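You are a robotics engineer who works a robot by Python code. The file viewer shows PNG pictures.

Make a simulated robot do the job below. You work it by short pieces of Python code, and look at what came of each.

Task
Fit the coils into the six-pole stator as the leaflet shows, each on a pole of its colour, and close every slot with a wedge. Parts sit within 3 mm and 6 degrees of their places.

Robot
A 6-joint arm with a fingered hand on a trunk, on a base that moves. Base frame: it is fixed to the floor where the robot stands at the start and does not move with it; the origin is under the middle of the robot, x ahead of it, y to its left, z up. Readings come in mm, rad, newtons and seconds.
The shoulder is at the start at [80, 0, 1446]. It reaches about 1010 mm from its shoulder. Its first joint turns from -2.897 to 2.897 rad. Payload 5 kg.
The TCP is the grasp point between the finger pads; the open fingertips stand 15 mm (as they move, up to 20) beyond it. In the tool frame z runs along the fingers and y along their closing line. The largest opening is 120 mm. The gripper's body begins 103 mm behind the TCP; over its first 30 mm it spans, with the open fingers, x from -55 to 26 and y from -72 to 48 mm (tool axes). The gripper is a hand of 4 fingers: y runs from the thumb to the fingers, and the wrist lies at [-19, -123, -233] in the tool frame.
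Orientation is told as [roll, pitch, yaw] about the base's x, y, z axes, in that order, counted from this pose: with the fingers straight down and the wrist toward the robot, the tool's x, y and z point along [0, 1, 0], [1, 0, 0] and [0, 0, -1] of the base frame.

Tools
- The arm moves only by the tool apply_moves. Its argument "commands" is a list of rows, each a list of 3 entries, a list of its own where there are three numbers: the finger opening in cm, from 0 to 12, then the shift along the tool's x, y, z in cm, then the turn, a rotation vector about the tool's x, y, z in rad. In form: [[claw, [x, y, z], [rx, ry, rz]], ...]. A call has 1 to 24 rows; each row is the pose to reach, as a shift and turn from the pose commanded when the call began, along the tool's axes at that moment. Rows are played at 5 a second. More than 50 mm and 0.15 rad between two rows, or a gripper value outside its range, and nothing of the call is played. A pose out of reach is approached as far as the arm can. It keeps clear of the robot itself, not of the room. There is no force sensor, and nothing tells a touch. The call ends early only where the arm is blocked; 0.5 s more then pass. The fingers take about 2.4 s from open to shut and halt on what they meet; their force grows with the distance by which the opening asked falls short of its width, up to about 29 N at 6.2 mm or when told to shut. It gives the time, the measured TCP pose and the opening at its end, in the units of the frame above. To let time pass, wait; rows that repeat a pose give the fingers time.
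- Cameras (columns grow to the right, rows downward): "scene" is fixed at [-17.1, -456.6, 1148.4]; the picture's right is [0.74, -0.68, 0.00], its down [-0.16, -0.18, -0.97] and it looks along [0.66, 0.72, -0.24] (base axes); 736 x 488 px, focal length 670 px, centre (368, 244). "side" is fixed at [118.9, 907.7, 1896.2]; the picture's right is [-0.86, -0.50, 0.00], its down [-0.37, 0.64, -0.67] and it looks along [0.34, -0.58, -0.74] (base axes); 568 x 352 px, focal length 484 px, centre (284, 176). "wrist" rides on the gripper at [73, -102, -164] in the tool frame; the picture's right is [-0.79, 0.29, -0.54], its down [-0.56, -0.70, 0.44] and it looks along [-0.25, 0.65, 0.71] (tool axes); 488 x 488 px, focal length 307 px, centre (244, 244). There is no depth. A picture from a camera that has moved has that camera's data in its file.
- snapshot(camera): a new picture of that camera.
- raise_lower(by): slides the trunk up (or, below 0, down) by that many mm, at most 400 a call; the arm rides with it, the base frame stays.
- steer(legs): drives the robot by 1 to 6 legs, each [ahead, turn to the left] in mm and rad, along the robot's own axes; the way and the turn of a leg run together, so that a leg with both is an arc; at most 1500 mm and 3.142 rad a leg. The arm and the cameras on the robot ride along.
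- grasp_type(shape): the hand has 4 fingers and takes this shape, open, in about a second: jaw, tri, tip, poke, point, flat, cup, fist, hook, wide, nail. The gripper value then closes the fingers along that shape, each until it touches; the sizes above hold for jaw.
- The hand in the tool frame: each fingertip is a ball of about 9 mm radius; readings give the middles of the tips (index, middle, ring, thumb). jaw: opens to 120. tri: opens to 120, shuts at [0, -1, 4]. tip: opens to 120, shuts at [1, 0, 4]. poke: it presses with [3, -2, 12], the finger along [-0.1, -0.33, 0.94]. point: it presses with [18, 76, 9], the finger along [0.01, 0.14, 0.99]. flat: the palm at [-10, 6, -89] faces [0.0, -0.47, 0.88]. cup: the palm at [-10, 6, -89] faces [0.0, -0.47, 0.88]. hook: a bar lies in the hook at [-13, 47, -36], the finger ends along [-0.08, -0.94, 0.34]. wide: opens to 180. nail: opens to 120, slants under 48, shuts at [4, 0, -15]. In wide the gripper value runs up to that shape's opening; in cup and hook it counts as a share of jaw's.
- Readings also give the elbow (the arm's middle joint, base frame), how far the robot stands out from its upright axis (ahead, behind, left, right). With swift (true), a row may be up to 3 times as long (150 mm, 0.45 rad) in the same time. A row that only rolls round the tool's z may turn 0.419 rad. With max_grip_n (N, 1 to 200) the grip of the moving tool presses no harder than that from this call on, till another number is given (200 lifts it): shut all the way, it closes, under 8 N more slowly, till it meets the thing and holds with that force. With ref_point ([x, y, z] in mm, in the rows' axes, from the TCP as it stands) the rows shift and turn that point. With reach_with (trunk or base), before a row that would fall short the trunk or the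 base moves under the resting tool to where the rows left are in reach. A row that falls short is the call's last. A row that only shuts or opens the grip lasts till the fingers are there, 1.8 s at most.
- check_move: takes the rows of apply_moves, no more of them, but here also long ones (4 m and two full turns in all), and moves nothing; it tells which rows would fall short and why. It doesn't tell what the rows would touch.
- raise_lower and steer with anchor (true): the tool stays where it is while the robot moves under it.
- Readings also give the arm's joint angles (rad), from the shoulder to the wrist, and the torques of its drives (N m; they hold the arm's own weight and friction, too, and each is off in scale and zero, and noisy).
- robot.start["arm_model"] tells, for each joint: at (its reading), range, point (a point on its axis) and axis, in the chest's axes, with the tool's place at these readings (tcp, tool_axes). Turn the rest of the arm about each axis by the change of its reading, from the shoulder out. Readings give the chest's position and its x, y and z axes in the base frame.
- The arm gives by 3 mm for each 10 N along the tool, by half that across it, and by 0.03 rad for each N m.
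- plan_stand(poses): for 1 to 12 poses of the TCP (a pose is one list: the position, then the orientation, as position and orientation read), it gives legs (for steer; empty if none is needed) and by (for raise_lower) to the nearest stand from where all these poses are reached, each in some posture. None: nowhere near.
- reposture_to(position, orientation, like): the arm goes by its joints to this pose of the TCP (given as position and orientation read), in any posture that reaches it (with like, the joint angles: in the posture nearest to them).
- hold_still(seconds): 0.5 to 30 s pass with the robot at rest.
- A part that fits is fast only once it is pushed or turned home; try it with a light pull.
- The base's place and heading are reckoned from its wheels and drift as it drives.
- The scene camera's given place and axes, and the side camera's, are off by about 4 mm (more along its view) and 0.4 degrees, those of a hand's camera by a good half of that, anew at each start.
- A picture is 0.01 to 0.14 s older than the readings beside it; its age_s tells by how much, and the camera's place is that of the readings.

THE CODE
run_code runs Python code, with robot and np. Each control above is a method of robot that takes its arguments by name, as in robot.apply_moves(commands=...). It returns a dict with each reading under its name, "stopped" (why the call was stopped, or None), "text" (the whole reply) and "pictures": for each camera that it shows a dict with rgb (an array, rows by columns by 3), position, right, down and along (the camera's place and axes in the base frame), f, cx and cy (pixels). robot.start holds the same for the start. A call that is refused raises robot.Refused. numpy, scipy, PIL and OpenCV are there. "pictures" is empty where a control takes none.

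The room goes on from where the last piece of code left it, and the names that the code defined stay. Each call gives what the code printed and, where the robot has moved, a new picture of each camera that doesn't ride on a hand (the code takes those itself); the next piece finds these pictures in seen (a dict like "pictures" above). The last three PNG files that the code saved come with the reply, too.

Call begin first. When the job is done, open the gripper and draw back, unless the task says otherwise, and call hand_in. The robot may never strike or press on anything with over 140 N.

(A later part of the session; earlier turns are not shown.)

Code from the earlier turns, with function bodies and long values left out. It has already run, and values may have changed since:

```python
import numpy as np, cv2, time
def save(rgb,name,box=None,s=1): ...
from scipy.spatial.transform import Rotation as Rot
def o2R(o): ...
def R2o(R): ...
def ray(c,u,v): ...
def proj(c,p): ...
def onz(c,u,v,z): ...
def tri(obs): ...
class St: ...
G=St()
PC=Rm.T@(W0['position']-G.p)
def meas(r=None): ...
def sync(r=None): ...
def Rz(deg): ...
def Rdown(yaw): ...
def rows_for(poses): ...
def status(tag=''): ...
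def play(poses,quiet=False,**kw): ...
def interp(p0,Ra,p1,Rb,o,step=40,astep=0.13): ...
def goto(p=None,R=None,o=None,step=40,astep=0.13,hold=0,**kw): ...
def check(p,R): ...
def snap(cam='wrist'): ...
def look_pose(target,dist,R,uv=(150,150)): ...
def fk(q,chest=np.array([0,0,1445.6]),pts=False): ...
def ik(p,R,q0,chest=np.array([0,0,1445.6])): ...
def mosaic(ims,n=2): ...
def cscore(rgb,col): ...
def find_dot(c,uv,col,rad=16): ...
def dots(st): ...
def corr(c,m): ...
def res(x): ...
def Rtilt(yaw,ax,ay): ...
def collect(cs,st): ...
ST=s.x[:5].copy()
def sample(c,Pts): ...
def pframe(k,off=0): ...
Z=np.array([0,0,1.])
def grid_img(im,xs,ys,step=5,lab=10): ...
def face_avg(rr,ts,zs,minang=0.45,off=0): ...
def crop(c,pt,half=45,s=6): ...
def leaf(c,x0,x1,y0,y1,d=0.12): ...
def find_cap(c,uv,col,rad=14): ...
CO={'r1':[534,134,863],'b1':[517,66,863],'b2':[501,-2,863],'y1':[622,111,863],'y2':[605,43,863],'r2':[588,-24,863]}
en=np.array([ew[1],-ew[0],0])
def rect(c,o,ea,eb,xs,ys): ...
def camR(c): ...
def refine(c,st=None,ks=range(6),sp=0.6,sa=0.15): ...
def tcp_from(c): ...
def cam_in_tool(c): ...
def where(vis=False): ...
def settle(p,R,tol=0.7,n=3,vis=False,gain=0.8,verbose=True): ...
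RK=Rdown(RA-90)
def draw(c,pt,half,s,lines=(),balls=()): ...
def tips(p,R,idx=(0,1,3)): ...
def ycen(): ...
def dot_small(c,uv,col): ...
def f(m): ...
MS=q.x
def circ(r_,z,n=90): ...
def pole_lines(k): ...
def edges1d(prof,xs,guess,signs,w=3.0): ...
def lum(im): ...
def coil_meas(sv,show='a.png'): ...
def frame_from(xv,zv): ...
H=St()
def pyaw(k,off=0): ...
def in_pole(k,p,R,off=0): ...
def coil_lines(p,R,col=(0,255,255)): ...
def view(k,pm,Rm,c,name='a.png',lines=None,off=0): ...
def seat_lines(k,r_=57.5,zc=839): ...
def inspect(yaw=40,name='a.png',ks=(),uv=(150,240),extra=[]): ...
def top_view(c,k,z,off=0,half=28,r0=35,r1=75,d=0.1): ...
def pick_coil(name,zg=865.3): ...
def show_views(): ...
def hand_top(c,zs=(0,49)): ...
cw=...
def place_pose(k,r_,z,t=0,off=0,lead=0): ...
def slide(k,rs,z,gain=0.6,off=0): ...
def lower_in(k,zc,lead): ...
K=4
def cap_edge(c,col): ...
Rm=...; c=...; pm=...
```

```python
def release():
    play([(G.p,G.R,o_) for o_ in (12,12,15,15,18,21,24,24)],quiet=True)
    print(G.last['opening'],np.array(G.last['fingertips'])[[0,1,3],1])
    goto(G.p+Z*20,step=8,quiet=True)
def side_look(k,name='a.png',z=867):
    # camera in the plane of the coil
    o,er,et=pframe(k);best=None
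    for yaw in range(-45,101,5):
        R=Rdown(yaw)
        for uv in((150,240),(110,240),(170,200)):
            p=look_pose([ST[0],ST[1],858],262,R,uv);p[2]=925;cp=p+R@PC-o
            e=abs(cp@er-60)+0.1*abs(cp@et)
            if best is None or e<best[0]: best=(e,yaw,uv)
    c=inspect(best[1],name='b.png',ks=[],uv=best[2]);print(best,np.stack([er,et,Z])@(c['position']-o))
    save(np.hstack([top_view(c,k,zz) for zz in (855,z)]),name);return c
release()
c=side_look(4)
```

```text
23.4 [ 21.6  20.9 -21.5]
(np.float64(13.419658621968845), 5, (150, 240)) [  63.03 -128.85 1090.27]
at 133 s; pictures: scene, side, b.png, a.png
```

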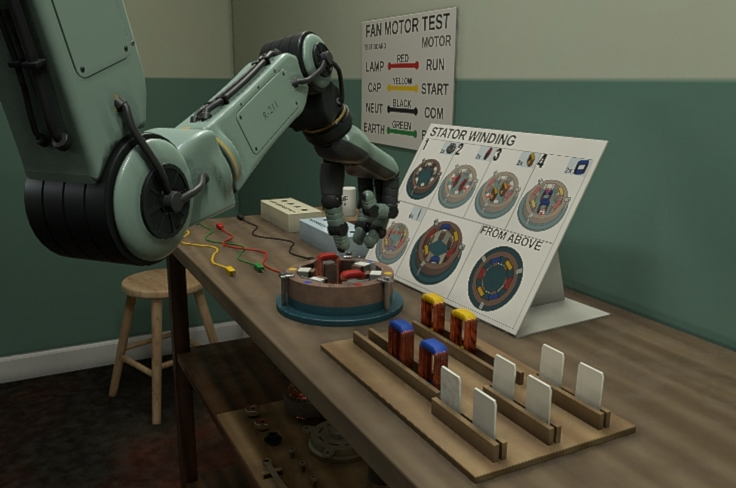

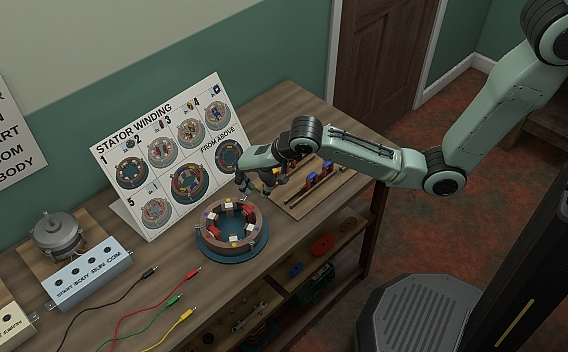

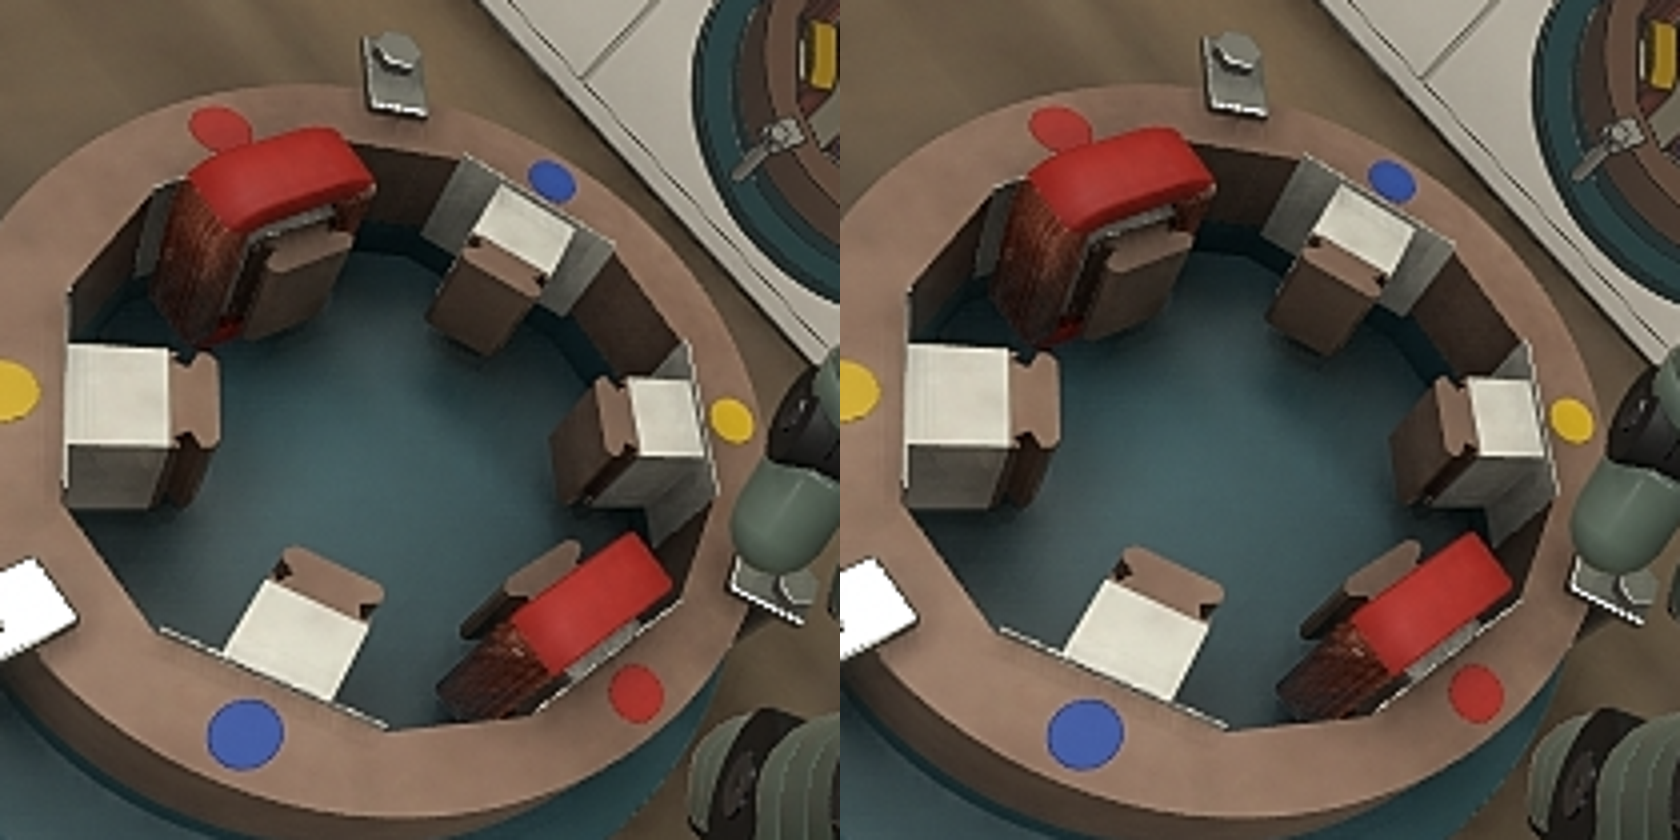

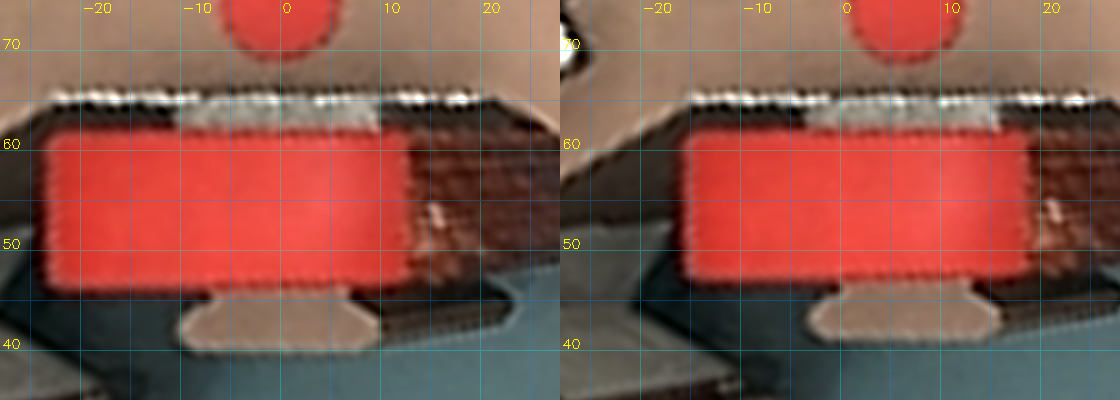

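```python
goto([590,260,985],Rdown(-41),quiet=True)
ims=[]
for sh in ('poke','point'):
    G.last=robot.grasp_type(shape=sh);G.open=120
    print(sh,G.last['opening'],G.last['fingertips'])
    p_,R_,c_=where(True);sc=corr(snap('scene'),MS)
    xs=np.arange(-90,110,0.3);zs=np.arange(-150,30,0.3)
    ims+=[grid_img(rect(sc,p_,R_[:,1],R_[:,2],xs,zs)*1.6,xs,zs,10,20)]
    ims+=[cv2.resize(c_['rgb'],(ims[0].shape[1],ims[0].shape[0]))]
save(mosaic(ims),'a.png')
```

```text
poke 0.1 [[3.0, 6.3, 5.4], [-11.6, -4.2, -50.2], [-32.9, -7.7, -60.7], [13.3, -2.8, -42.1]]
point 0.1 [[16.9, 74.0, 2.0], [-12.5, -10.1, -61.4], [-33.5, -13.8, -68.3], [21.4, 39.9, -31.9]]
at 138 s; pictures: scene, side, a.png
```

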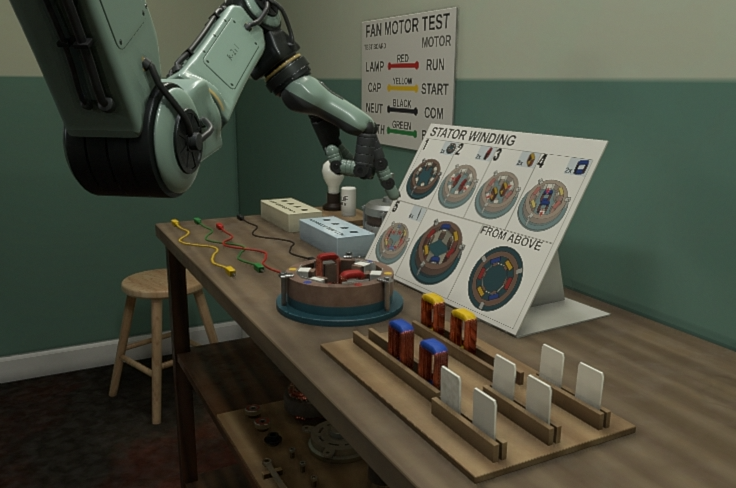

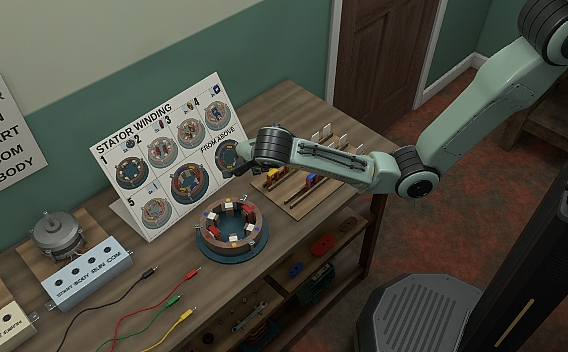

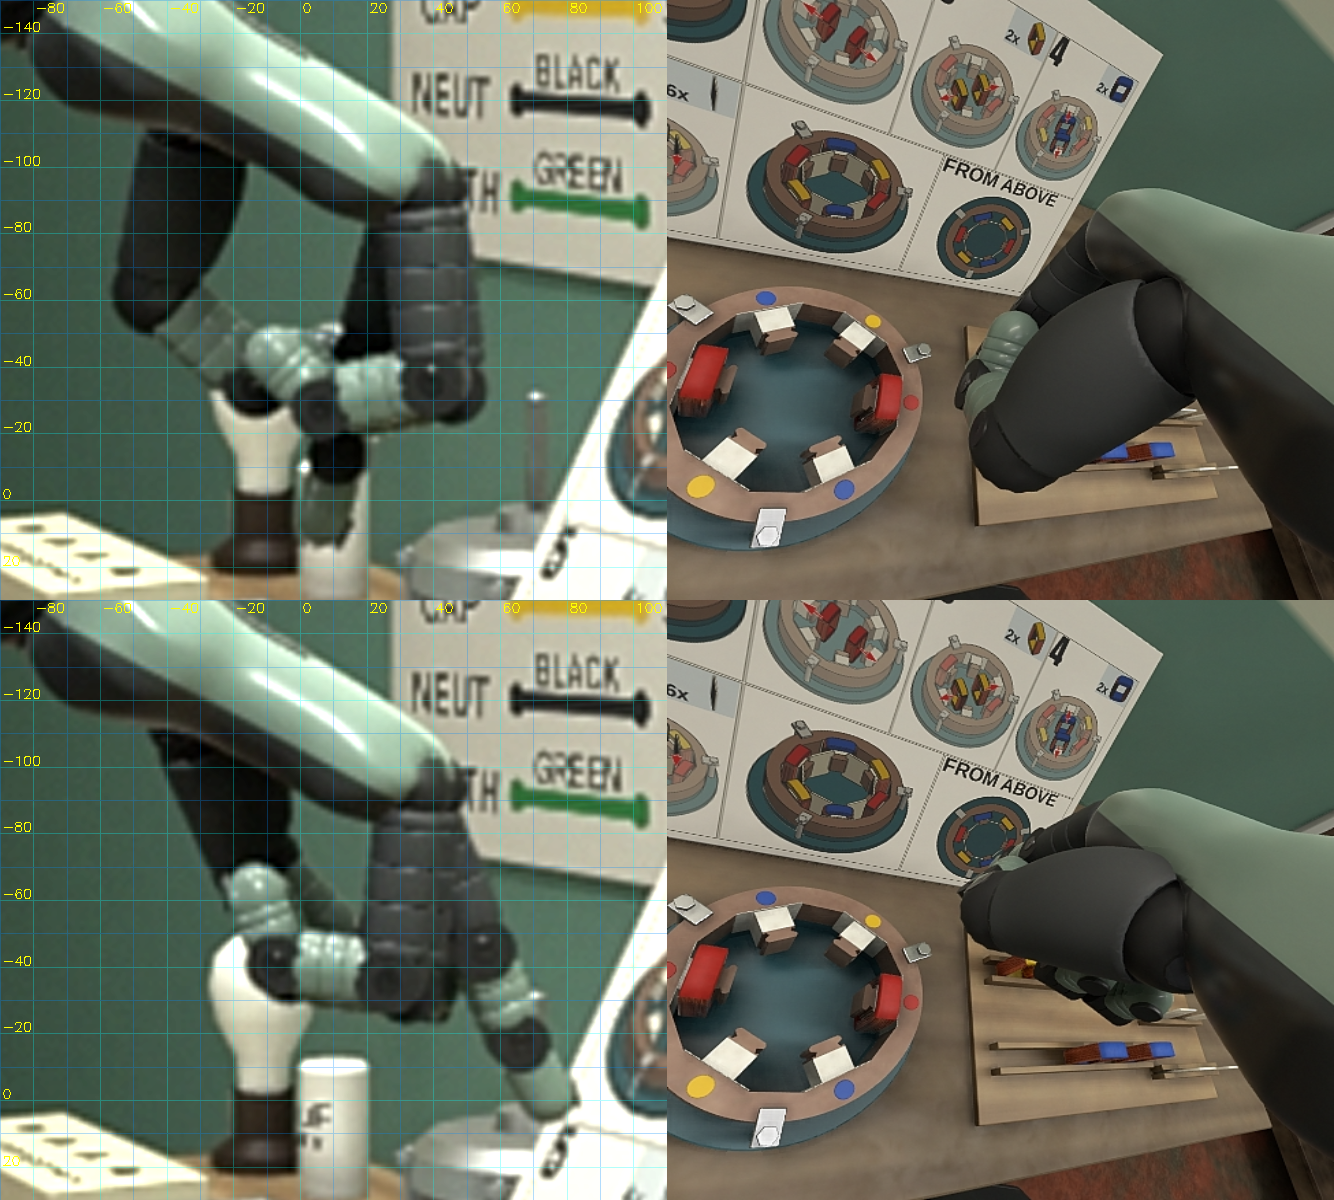

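```python
G.last=robot.grasp_type(shape='poke');G.open=0
ims=[]
for yaw,a in ((-41,1),(49,0),(100,1)):
    goto([600,260,965],Rdown(yaw),hold=1,quiet=True)
    print(G.last['opening'],G.last['fingertips'])
    p_,R_,c_=where(True);sc=corr(snap('scene'),MS)
    xs=np.arange(-60,60,0.22);zs=np.arange(-90,25,0.22)
    ims+=[grid_img(rect(sc,p_,R_[:,a],R_[:,2],xs,zs)*1.8,xs,zs,10,20)]
save(np.hstack(ims),'a.png')
```

```text
0.1 [[3.2, 1.1, 3.8], [-11.1, -5.2, -56.7], [-32.8, -9.3, -64.5], [8.9, -3.1, -48.3]]
0.1 [[3.2, 1.1, 3.8], [-11.1, -5.2, -56.7], [-32.8, -9.3, -64.5], [8.9, -3.1, -48.3]]
0.1 [[3.2, 1.1, 3.8], [-11.1, -5.2, -56.7], [-32.8, -9.3, -64.5], [8.9, -3.1, -48.3]]
at 145 s; pictures: scene, side, a.png
```

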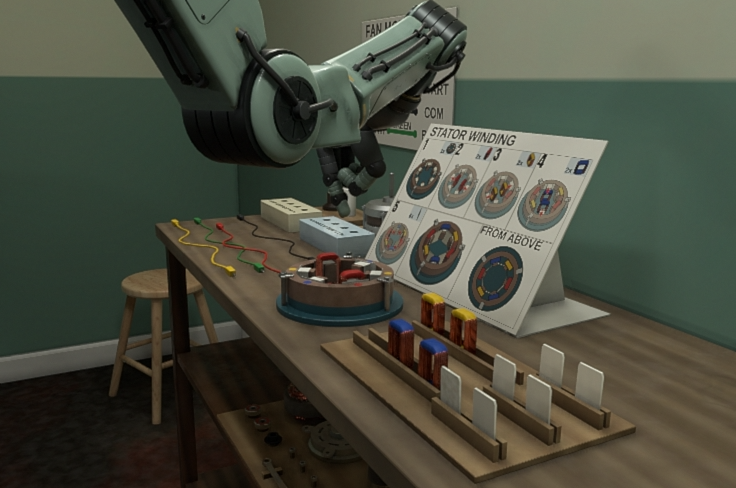

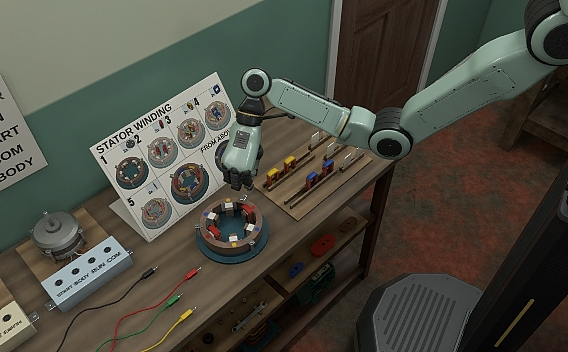

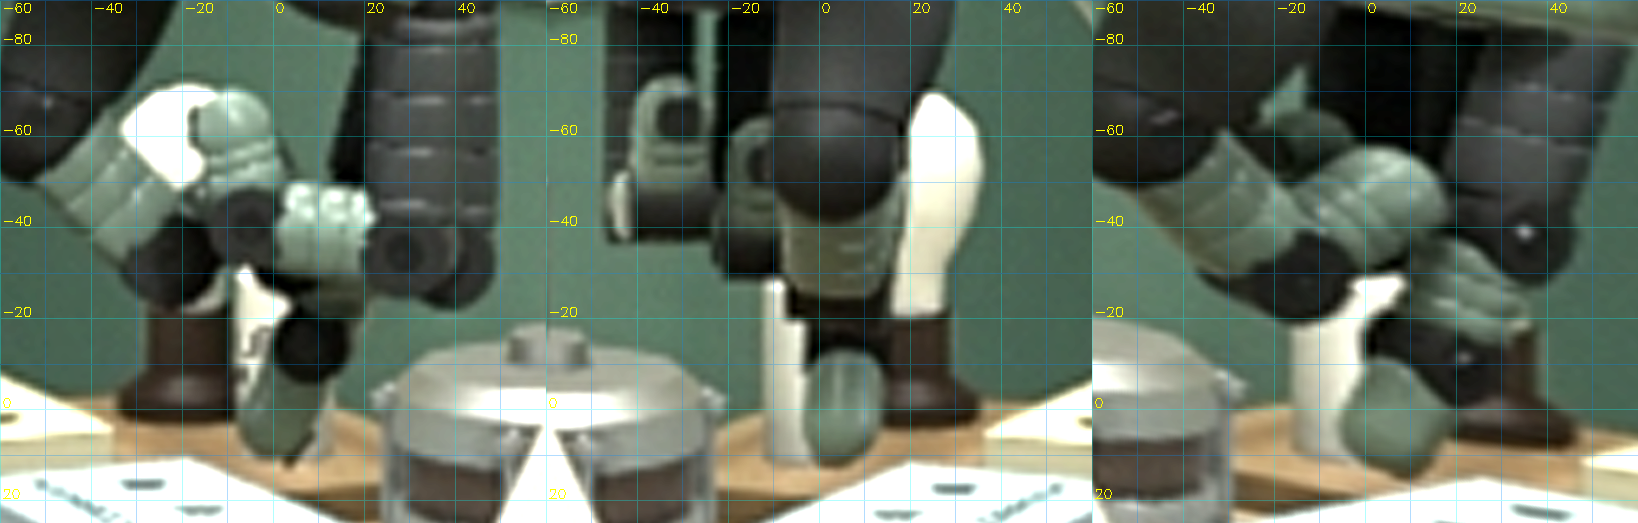

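```python
def poke_leg(k,t,tip,z=845,r0=35,r1=43.5,pic=None):
    o,er,et=pframe(k);R=Rdown(pyaw(k));tip=np.array(tip)
    P_=lambda r_,zz:o+r_*er+t*et+zz*Z-R@tip
    def rd():
        pm,Rm,c=where(True);f=np.array(G.last['fingertips'][0]);q=np.stack([er,et,Z])@(pm+Rm@f-o)
        print('   tip',q,f,c.get('nd'),'tq',np.array(G.last['joint torques'])[[0,1,3,4,5]]);return pm,Rm,c
    goto(P_(r0,885),R,o=0,hold=1,quiet=True)
    settle(P_(r0,885),R,vis=True,tol=0.7,n=2,verbose=False)
    goto(G.p+Z*(z-885),step=10,hold=1,quiet=True)
    settle(P_(r0,z),R,vis=True,tol=0.7,n=1,verbose=False);rd()
    p0=G.p.copy()
    for r_ in (r1-3.5,r1-1.5,r1):
        goto(p0+er*(r_-r0),step=1.5,hold=1,quiet=True);pm,Rm,c=rd()
    sc=corr(snap('scene'),MS);ctr=o+45*er+t*et+855*Z
    im=np.hstack([crop(c,ctr,60,5),crop(sc,ctr,50,6)])
    goto(p0,step=2,quiet=True);goto(p0+Z*(885-z),step=12,quiet=True)
    return im
goto([615,280,930],Rdown(pyaw(4)),quiet=True)
TIPK=[3.2,1.1,3.8]
i1=poke_leg(4,19.5,TIPK)
i2=poke_leg(4,-19.5,TIPK)
save(np.vstack([i1,i2]),'c.png')
c=side_look(4)
```

```text
tip [ 34.81  19.22 845.15] [3.2 1.1 3.8] [2, 3, 4] tq [-2.97 19.92 10.72  0.98  0.8 ]
   tip [ 39.03  18.66 846.22] [3.8 2.1 3.5] [2, 3, 4] tq [-2.86 19.97 10.14  0.99  0.75]
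   tip [ 41.66  19.66 845.25] [3.2 1.2 4.3] [2, 3, 4] tq [-2.59 19.32  9.75  0.81  0.49]
   tip [ 42.77  18.46 846.26] [4.1 1.7 3.6] [2, 3, 4] tq [-2.23 18.9  10.08  0.96  0.45]
   tip [ 36.31 -19.64 845.2 ] [3.6 0.  4.6] [2, 3] tq [-2.79 18.27 10.44  0.99  0.83]
   tip [ 40.27 -20.03 845.25] [3.7 1.1 4.1] [2, 3] tq [-2.55 18.61 10.08  0.93  0.71]
   tip [ 41.76 -19.74 844.49] [3.7 1.1 4.1] [2, 3] tq [-2.43 18.06 10.53  0.97  0.77]
   tip [ 42.78 -18.61 844.48] [2.6 1.8 4.1] [2, 3] tq [-2.15 17.6   9.92  0.68  0.63]
(np.float64(13.419658621968845), 5, (150, 240)) [  62.36 -127.51 1090.66]
at 167 s; pictures: scene, side, c.png, b.png, a.png
```

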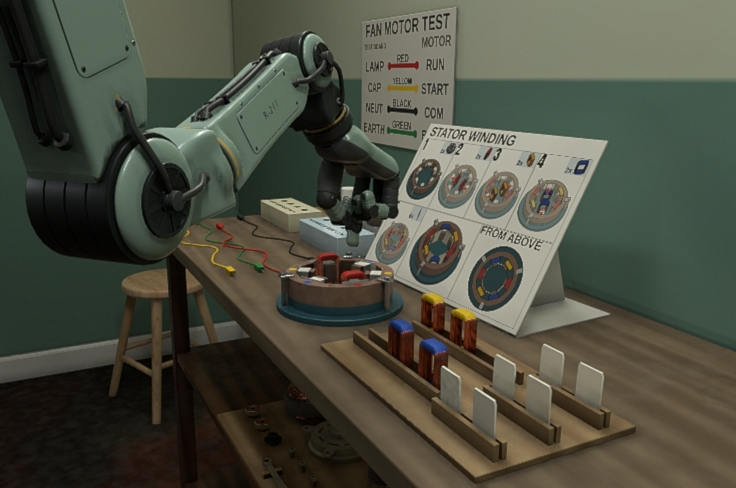

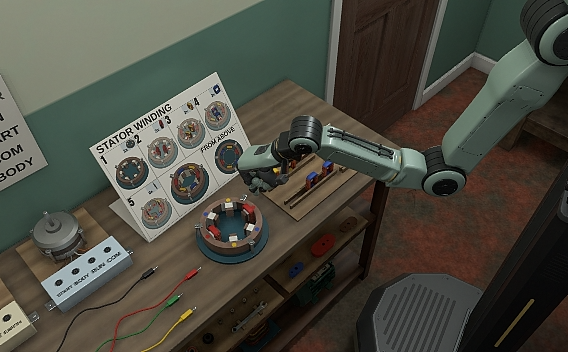

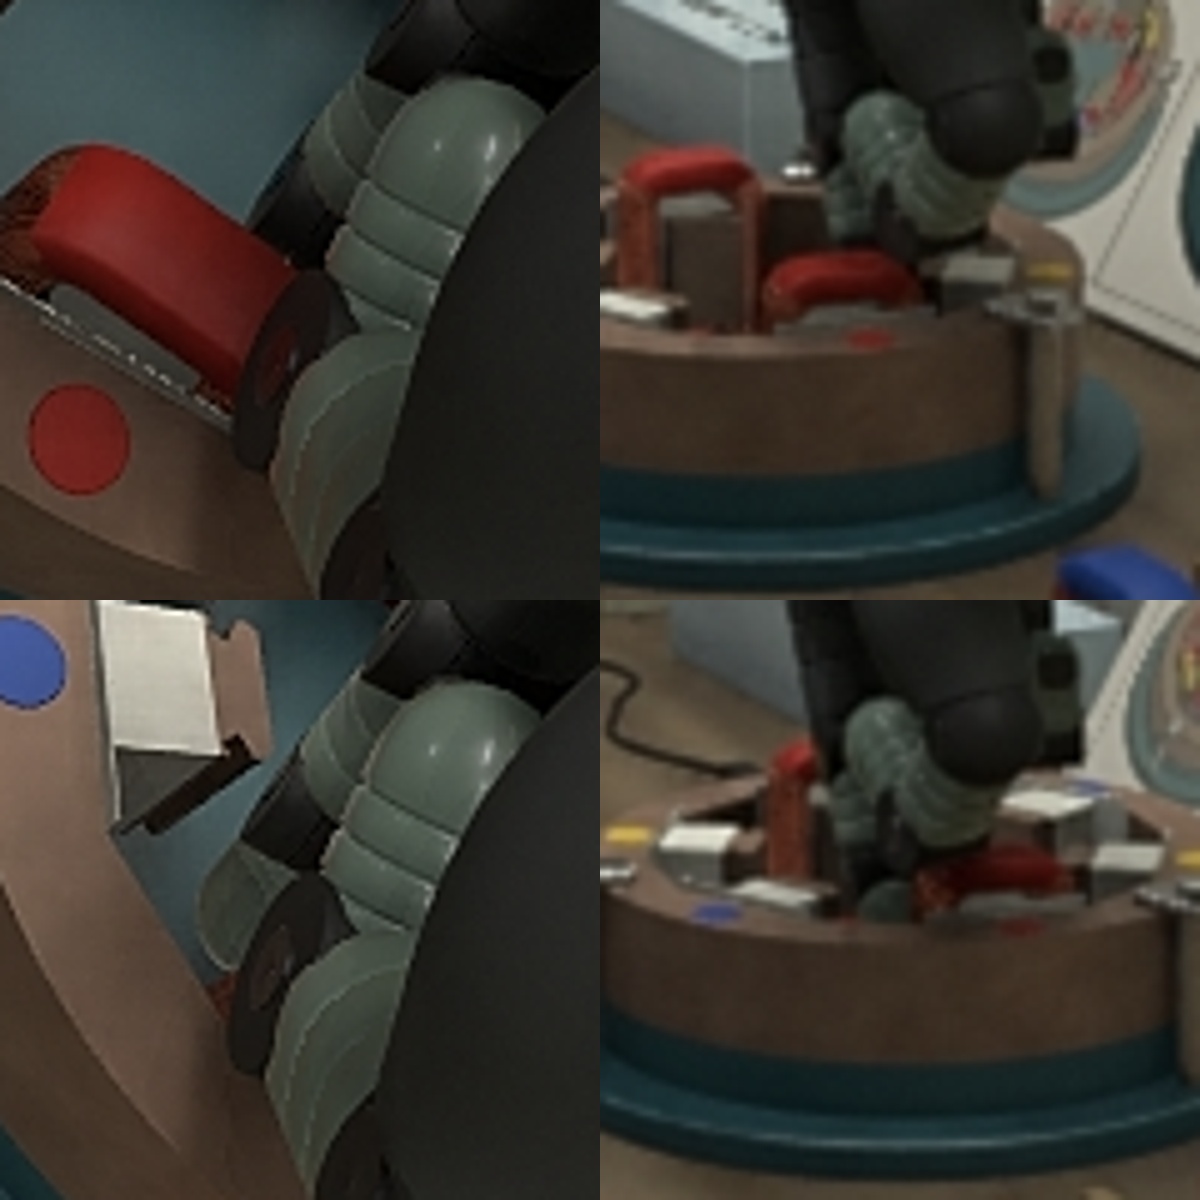

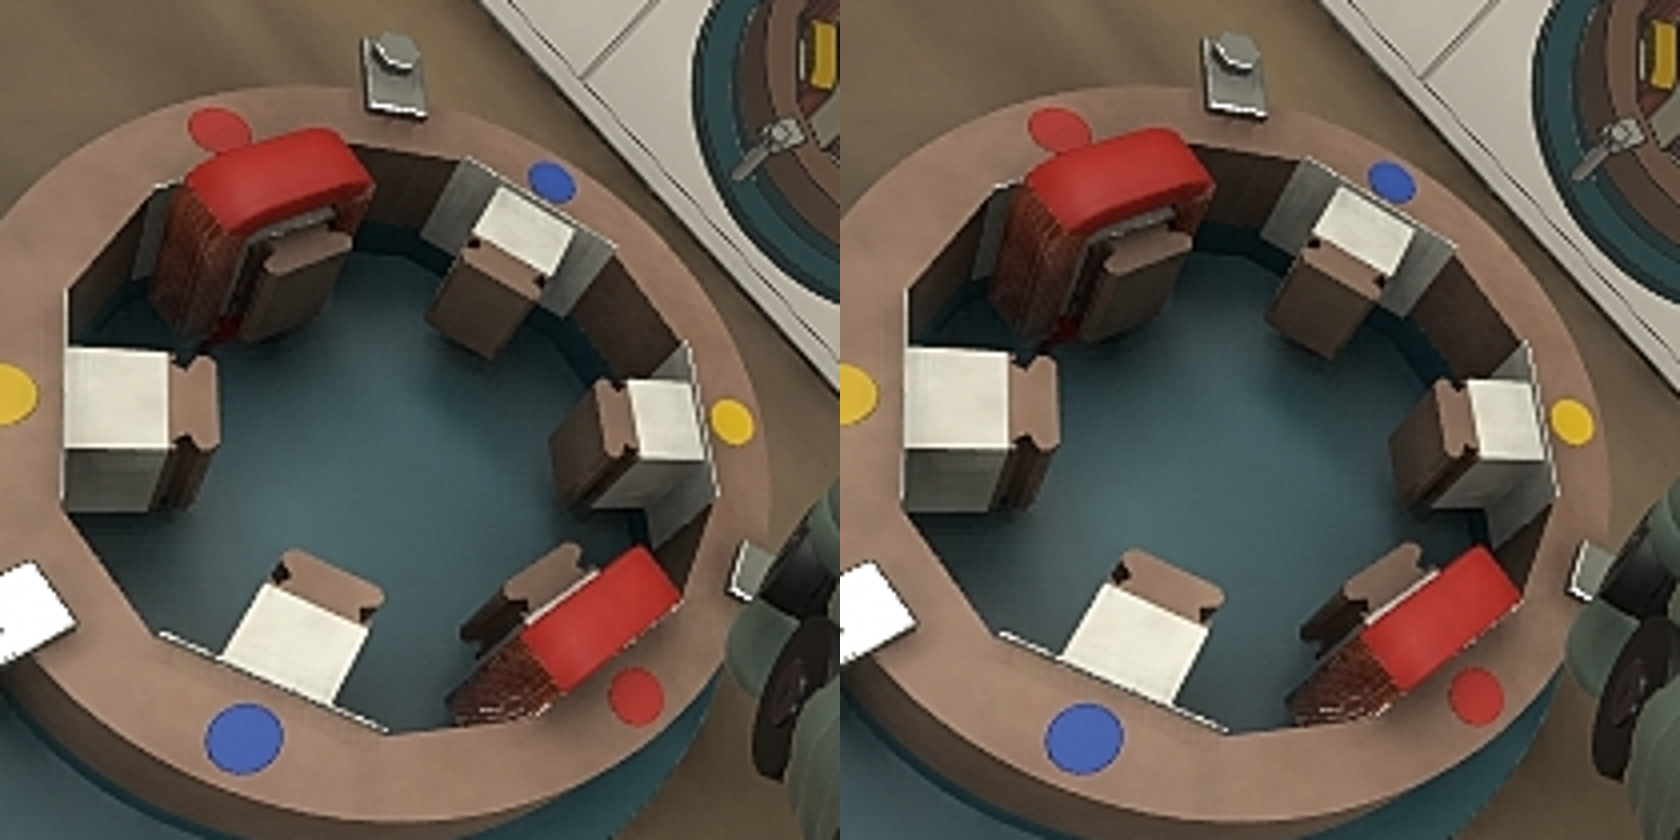

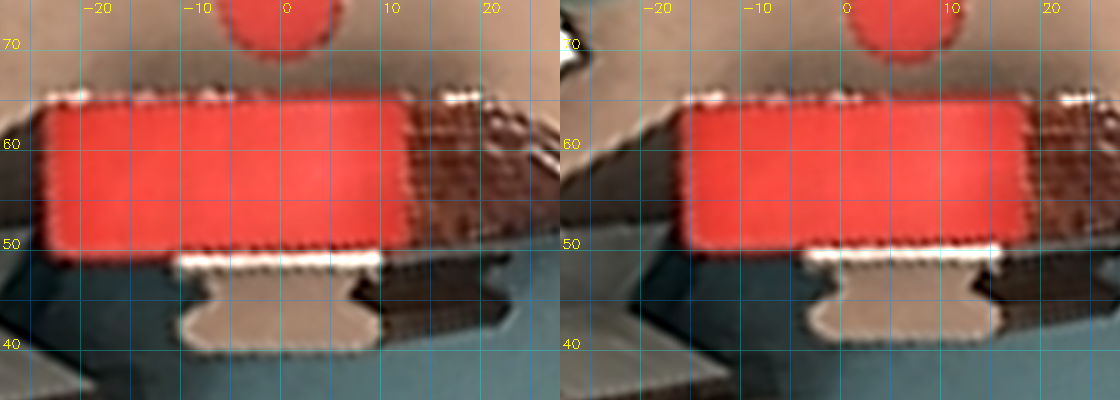

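```python
goto([590,260,985],quiet=True)
G.last=robot.grasp_type(shape='point');G.open=0
ims=[]
for yaw,a in ((-41,1),(49,0)):
    R=Rdown(yaw)
    goto(np.array([600,260,965])-R@[17,76,0],R,hold=1,quiet=True)
    print(G.last['opening'],G.last['fingertips'])
    p_,R_,c_=where(True);sc=corr(snap('scene'),MS)
    xs=np.arange(-60,100,0.22);zs=np.arange(-90,25,0.22)
    ims+=[grid_img(rect(sc,p_+R_@([17,0,0] if a else [0,60,0]),R_[:,a],R_[:,2],xs,zs)*1.8,xs,zs,10,20)]
save(np.hstack(ims),'a.png')
```

```text
115.1 [[18.3, 75.0, -0.2], [-12.4, -8.2, -67.7], [-32.8, -12.2, -74.0], [22.0, 36.8, -31.6]]
115.1 [[18.3, 75.0, -0.2], [-12.4, -8.2, -67.7], [-32.8, -12.2, -74.0], [22.0, 36.8, -31.6]]
at 174 s; pictures: scene, side, a.png
```

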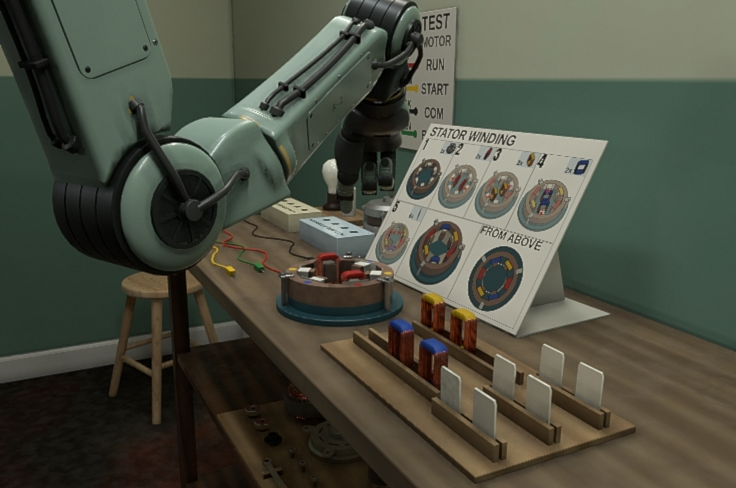

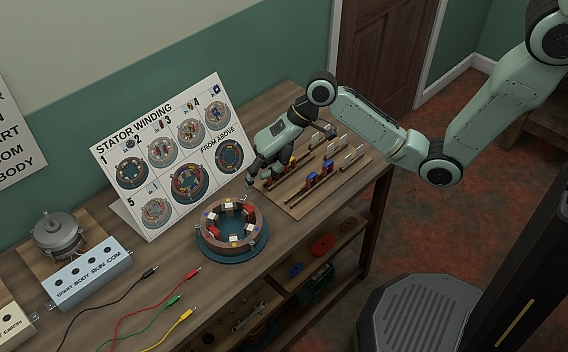

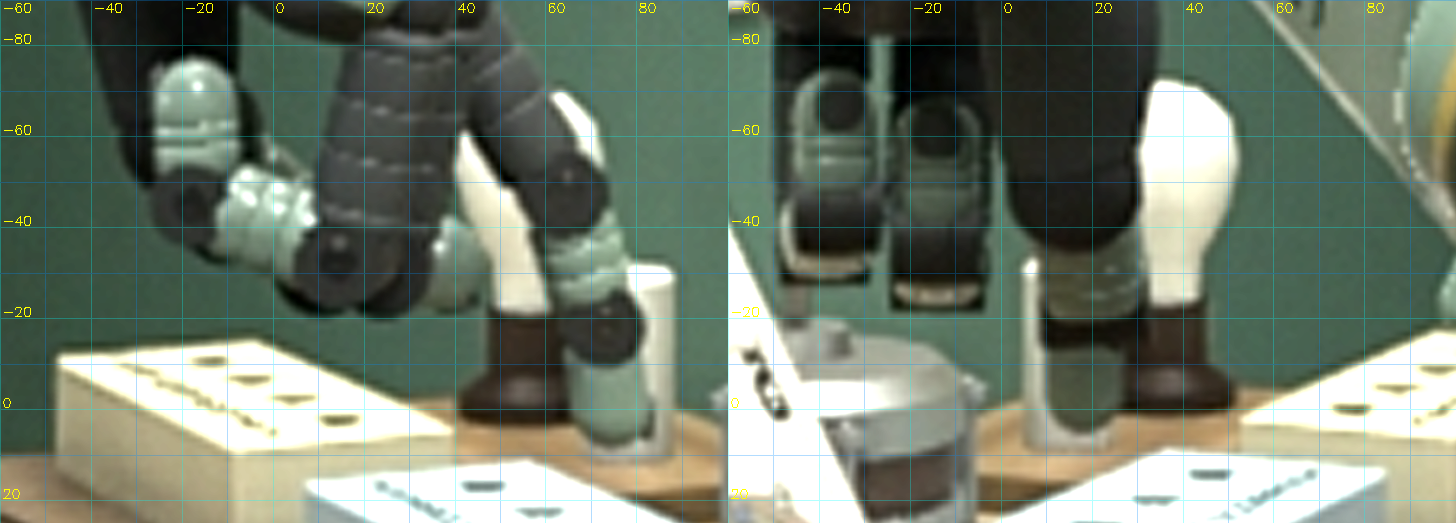

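```python
TIPP=[18.2,75.0,-0.2]
R=Rdown(pyaw(1));goto(np.array([630,330,930])-R@TIPP,R,quiet=True)
i1=poke_leg(1,19.5,TIPP,z=845,r1=43)
i2=poke_leg(1,-19.5,TIPP,z=845,r1=43)
save(np.vstack([i1,i2]),'c.png')
goto([G.p[0],G.p[1],940],quiet=True)
G.last=robot.grasp_type(shape='tri');G.open=36
c=side_look(1)
```

```text
tip [ 35.22  19.85 845.41] [18.3 75.  -0.2] [2, 3, 4, 5] tq [-2.67 19.29 10.47  1.15  0.91]
   tip [ 39.13  19.11 845.53] [18.3 75.  -0.2] [2, 3, 4, 5] tq [-2.93 19.5  10.35  1.09  0.8 ]
   tip [ 40.33  19.68 844.93] [18.8 73.8  0.5] [2, 3, 4, 5] tq [-2.75 19.04 10.61  1.16  0.94]
   tip [ 41.14  18.33 846.05] [17.  73.8 -0.6] [2, 3, 4, 5] tq [-3.47 19.4  10.78  1.43  1.04]
   tip [ 35.78 -20.71 843.91] [17.2 75.9  0.4] [2, 3, 4] tq [-2.81 20.97 10.78  1.14  0.79]
   tip [ 39.9  -20.04 844.17] [17.2 75.9  0.4] [2, 3, 4, 5] tq [-2.77 21.19 10.15  1.09  0.69]
   tip [ 42.63 -20.26 844.71] [17.2 75.9  0.4] [2, 3, 4, 5] tq [-2.86 21.2  10.41  1.08  0.76]
   tip [ 42.26 -20.57 845.59] [17.3 74.8 -0.5] [2, 3, 4, 5] tq [-3.23 21.81 10.2   1.23  0.82]
(np.float64(14.947754178704903), -45, (150, 240)) [  57.5   130.5  1090.66]
at 195 s; pictures: scene, side, c.png, b.png, a.png
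```

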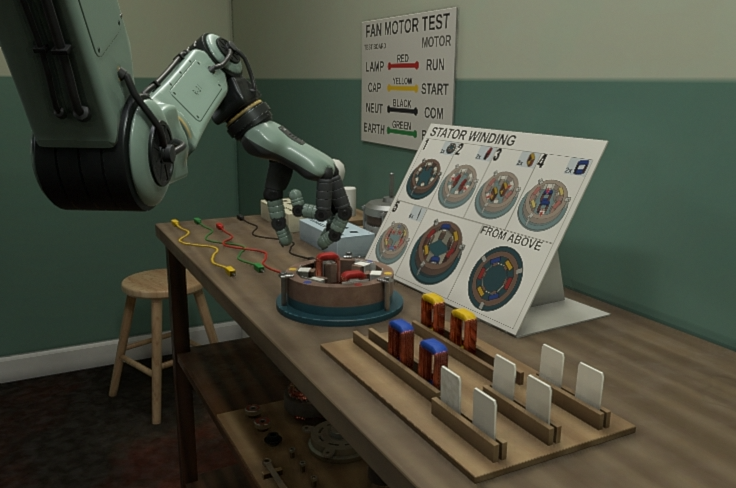

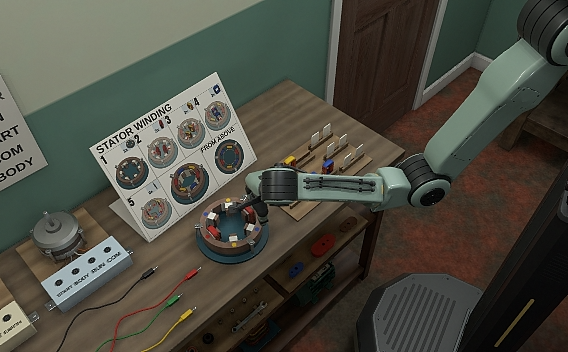

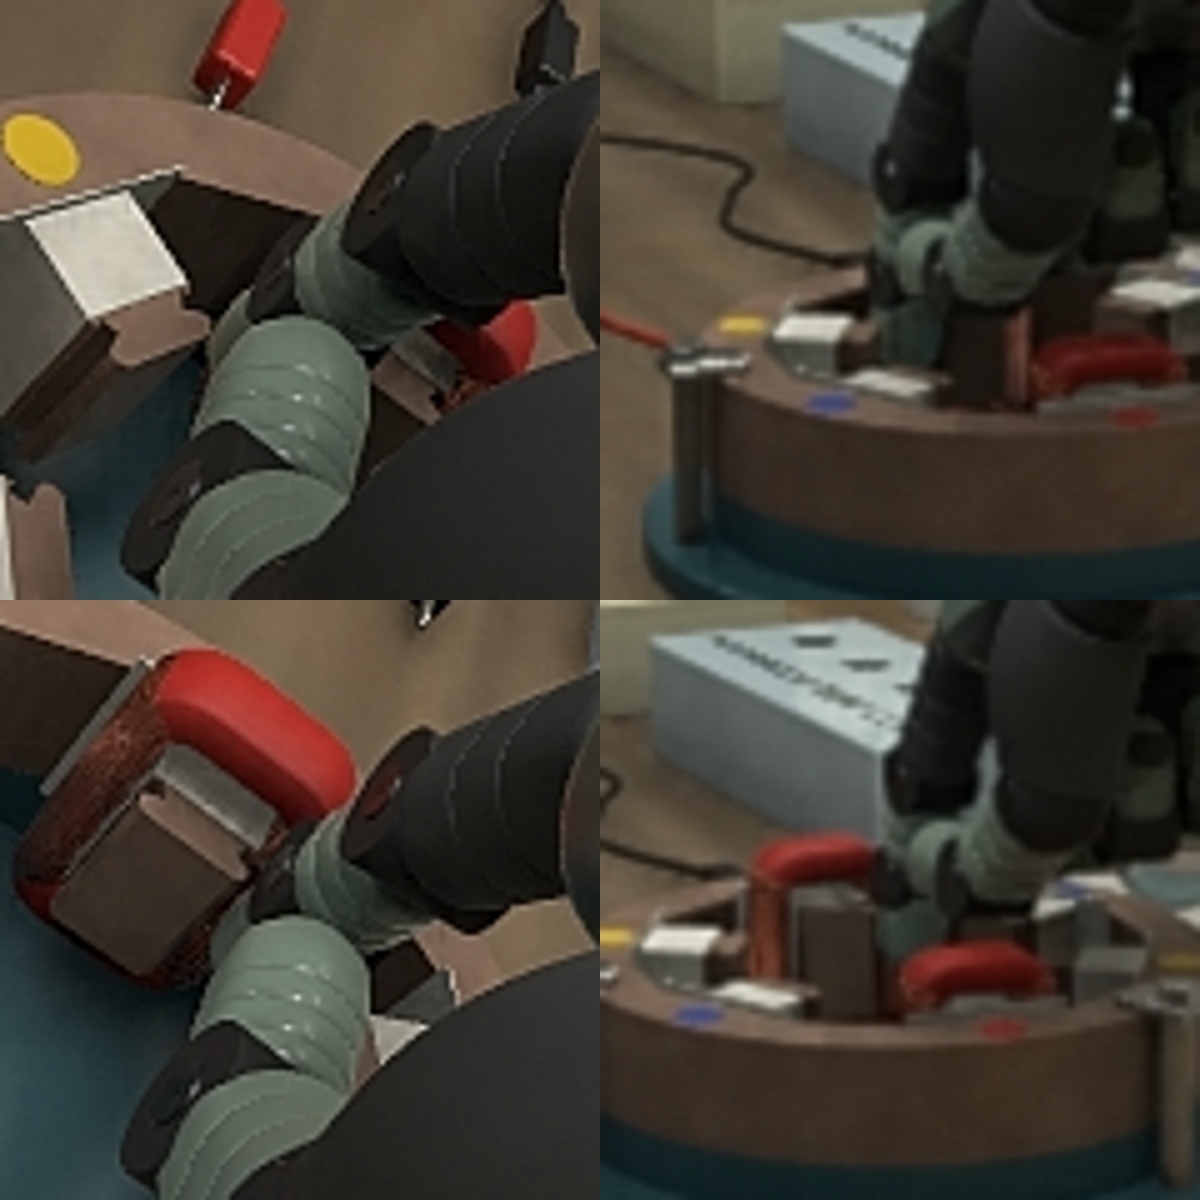

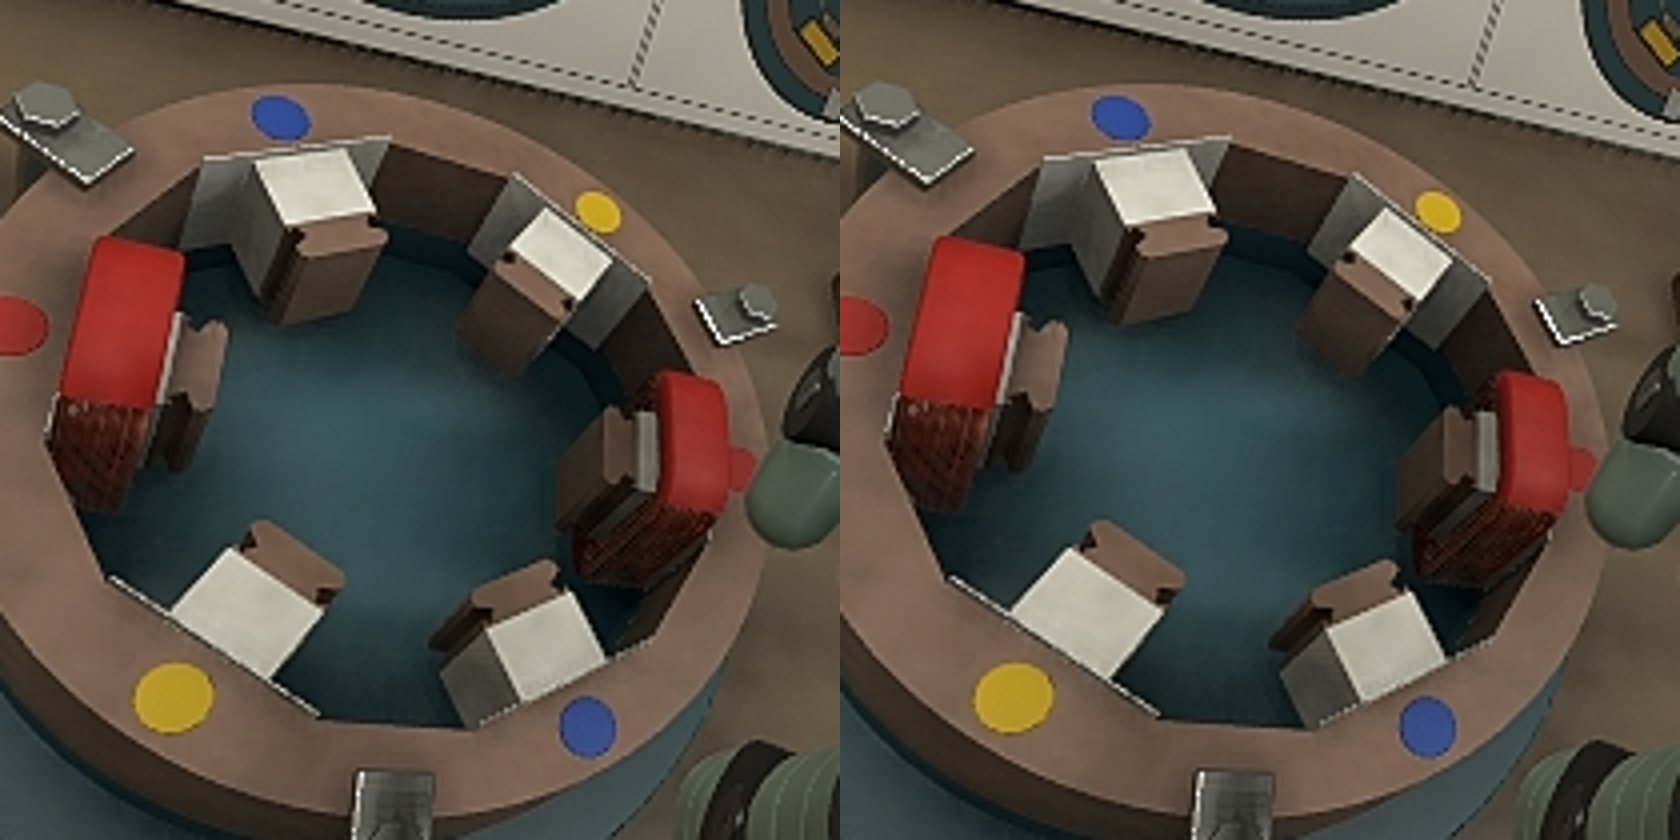

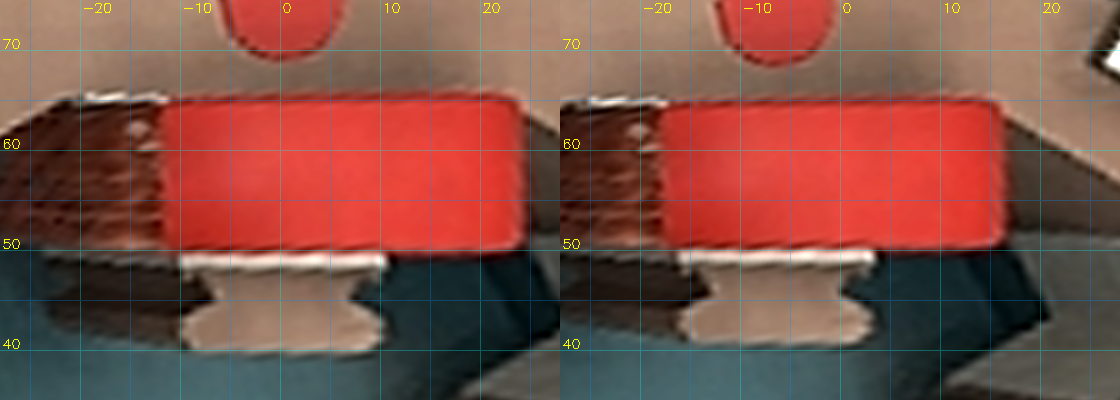

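```python
def coil_meas(sv,cw,col):
    (s1,p1,R1),(s2,p2,R2)=sv;y0=ycen()
    xs=np.arange(-30,30,0.1);zs=np.arange(-10,66,0.1)
    A=rect(s1,p1+R1@[0,y0,0],R1[:,0],R1[:,2],xs,zs);B=rect(s2,p2,R2[:,1],R2[:,2],xs,zs)
    X=[];Y=[];zz=(26,30,34,38,42)
    for z in zz:
        m=np.abs(zs-z)<2
        e=edges1d(lum(A[m]).mean(0),xs,np.array([-19,-11,11,19]),[-1,1,-1,1],3.8);X.append((e[2]+e[3])/2-15.25)
        e2=edges1d(lum(B[m]).mean(0),xs,[y0-7,y0+7],[-1,1],4.5);Y.append(e2.mean());print(z,e,e2)
    px=np.polyfit(zz,X,1);py=np.polyfit(zz,Y,1)
    m=np.abs(xs-y0)<4;ez=edges1d(B[:,m,2].mean(1),zs,[58],[1],5)
    print('x at z=28: %.2f slope %.1f deg; y: %.2f slope %.1f deg; bottom edge'%(np.polyval(px,28),np.degrees(px[0]),np.polyval(py,28),np.degrees(py[0])),ez)
    save(np.vstack([np.hstack([grid_img(A*1.4,xs,zs),grid_img(B*1.4,xs,zs)]),hand_top(cw[0])]),'a.png')
    return px,py,ez
pick_coil('y1',865.5)
if G.last['opening']>5:
    sv,cw=show_views();px,py,ez=coil_meas(sv,cw,'y')
```

```text
settle 0 [ 0.76 -0.86  1.54] [ 0.11 -0.01 -0.14] None
  settle 1 [-0.5  -0.31 -1.08] [-0.43 -0.03  0.28] None
  settle 2 [-0.36 -0.33 -1.  ] [-0.41 -0.03  0.26] None
  settle 3 [0.5  0.22 0.31] [ 0.21  0.06 -0.22] None
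 t 202.9 pos [624.3 108.6 865.3] ori [ -0.17  -0.34 -15.01] open 6.9 dp [-0.11  0.53  0.72] dR [ 0.06 -0.23  0.12] stopped None
5.6 [[10.3, 13.2, 6.1], [-10.9, 14.0, 5.4], [-32.8, -4.6, -77.5], [0.4, -14.7, 4.7]]
[0, 2, 3, 5] [[10.3, 13.2, 6.1], [-10.9, 14.0, 5.4], [-32.8, -4.6, -77.5], [0.4, -14.7, 4.7]]
[2, 3, 4] [[11.9, 12.8, 5.6], [-10.9, 14.0, 5.4], [-32.8, -4.6, -77.5], [0.4, -14.7, 4.7]]
26 [-20.87 -10.58  10.7   18.59] [-9.   5.6]
30 [-19.87 -11.92  10.77  18.45] [-9.22  5.53]
34 [-19.88 -11.92  10.77  18.39] [-9.22  5.25]
38 [-19.88 -11.89  10.69  18.41] [-9.48  4.92]
42 [-19.86 -12.01  10.68  18.41] [-10.1    4.76]
x at z=28: -0.62 slope -0.4 deg; y: -1.74 slope -3.4 deg; bottom edge [59.49]
at 210 s; pictures: scene, side, c.png, a.png
```

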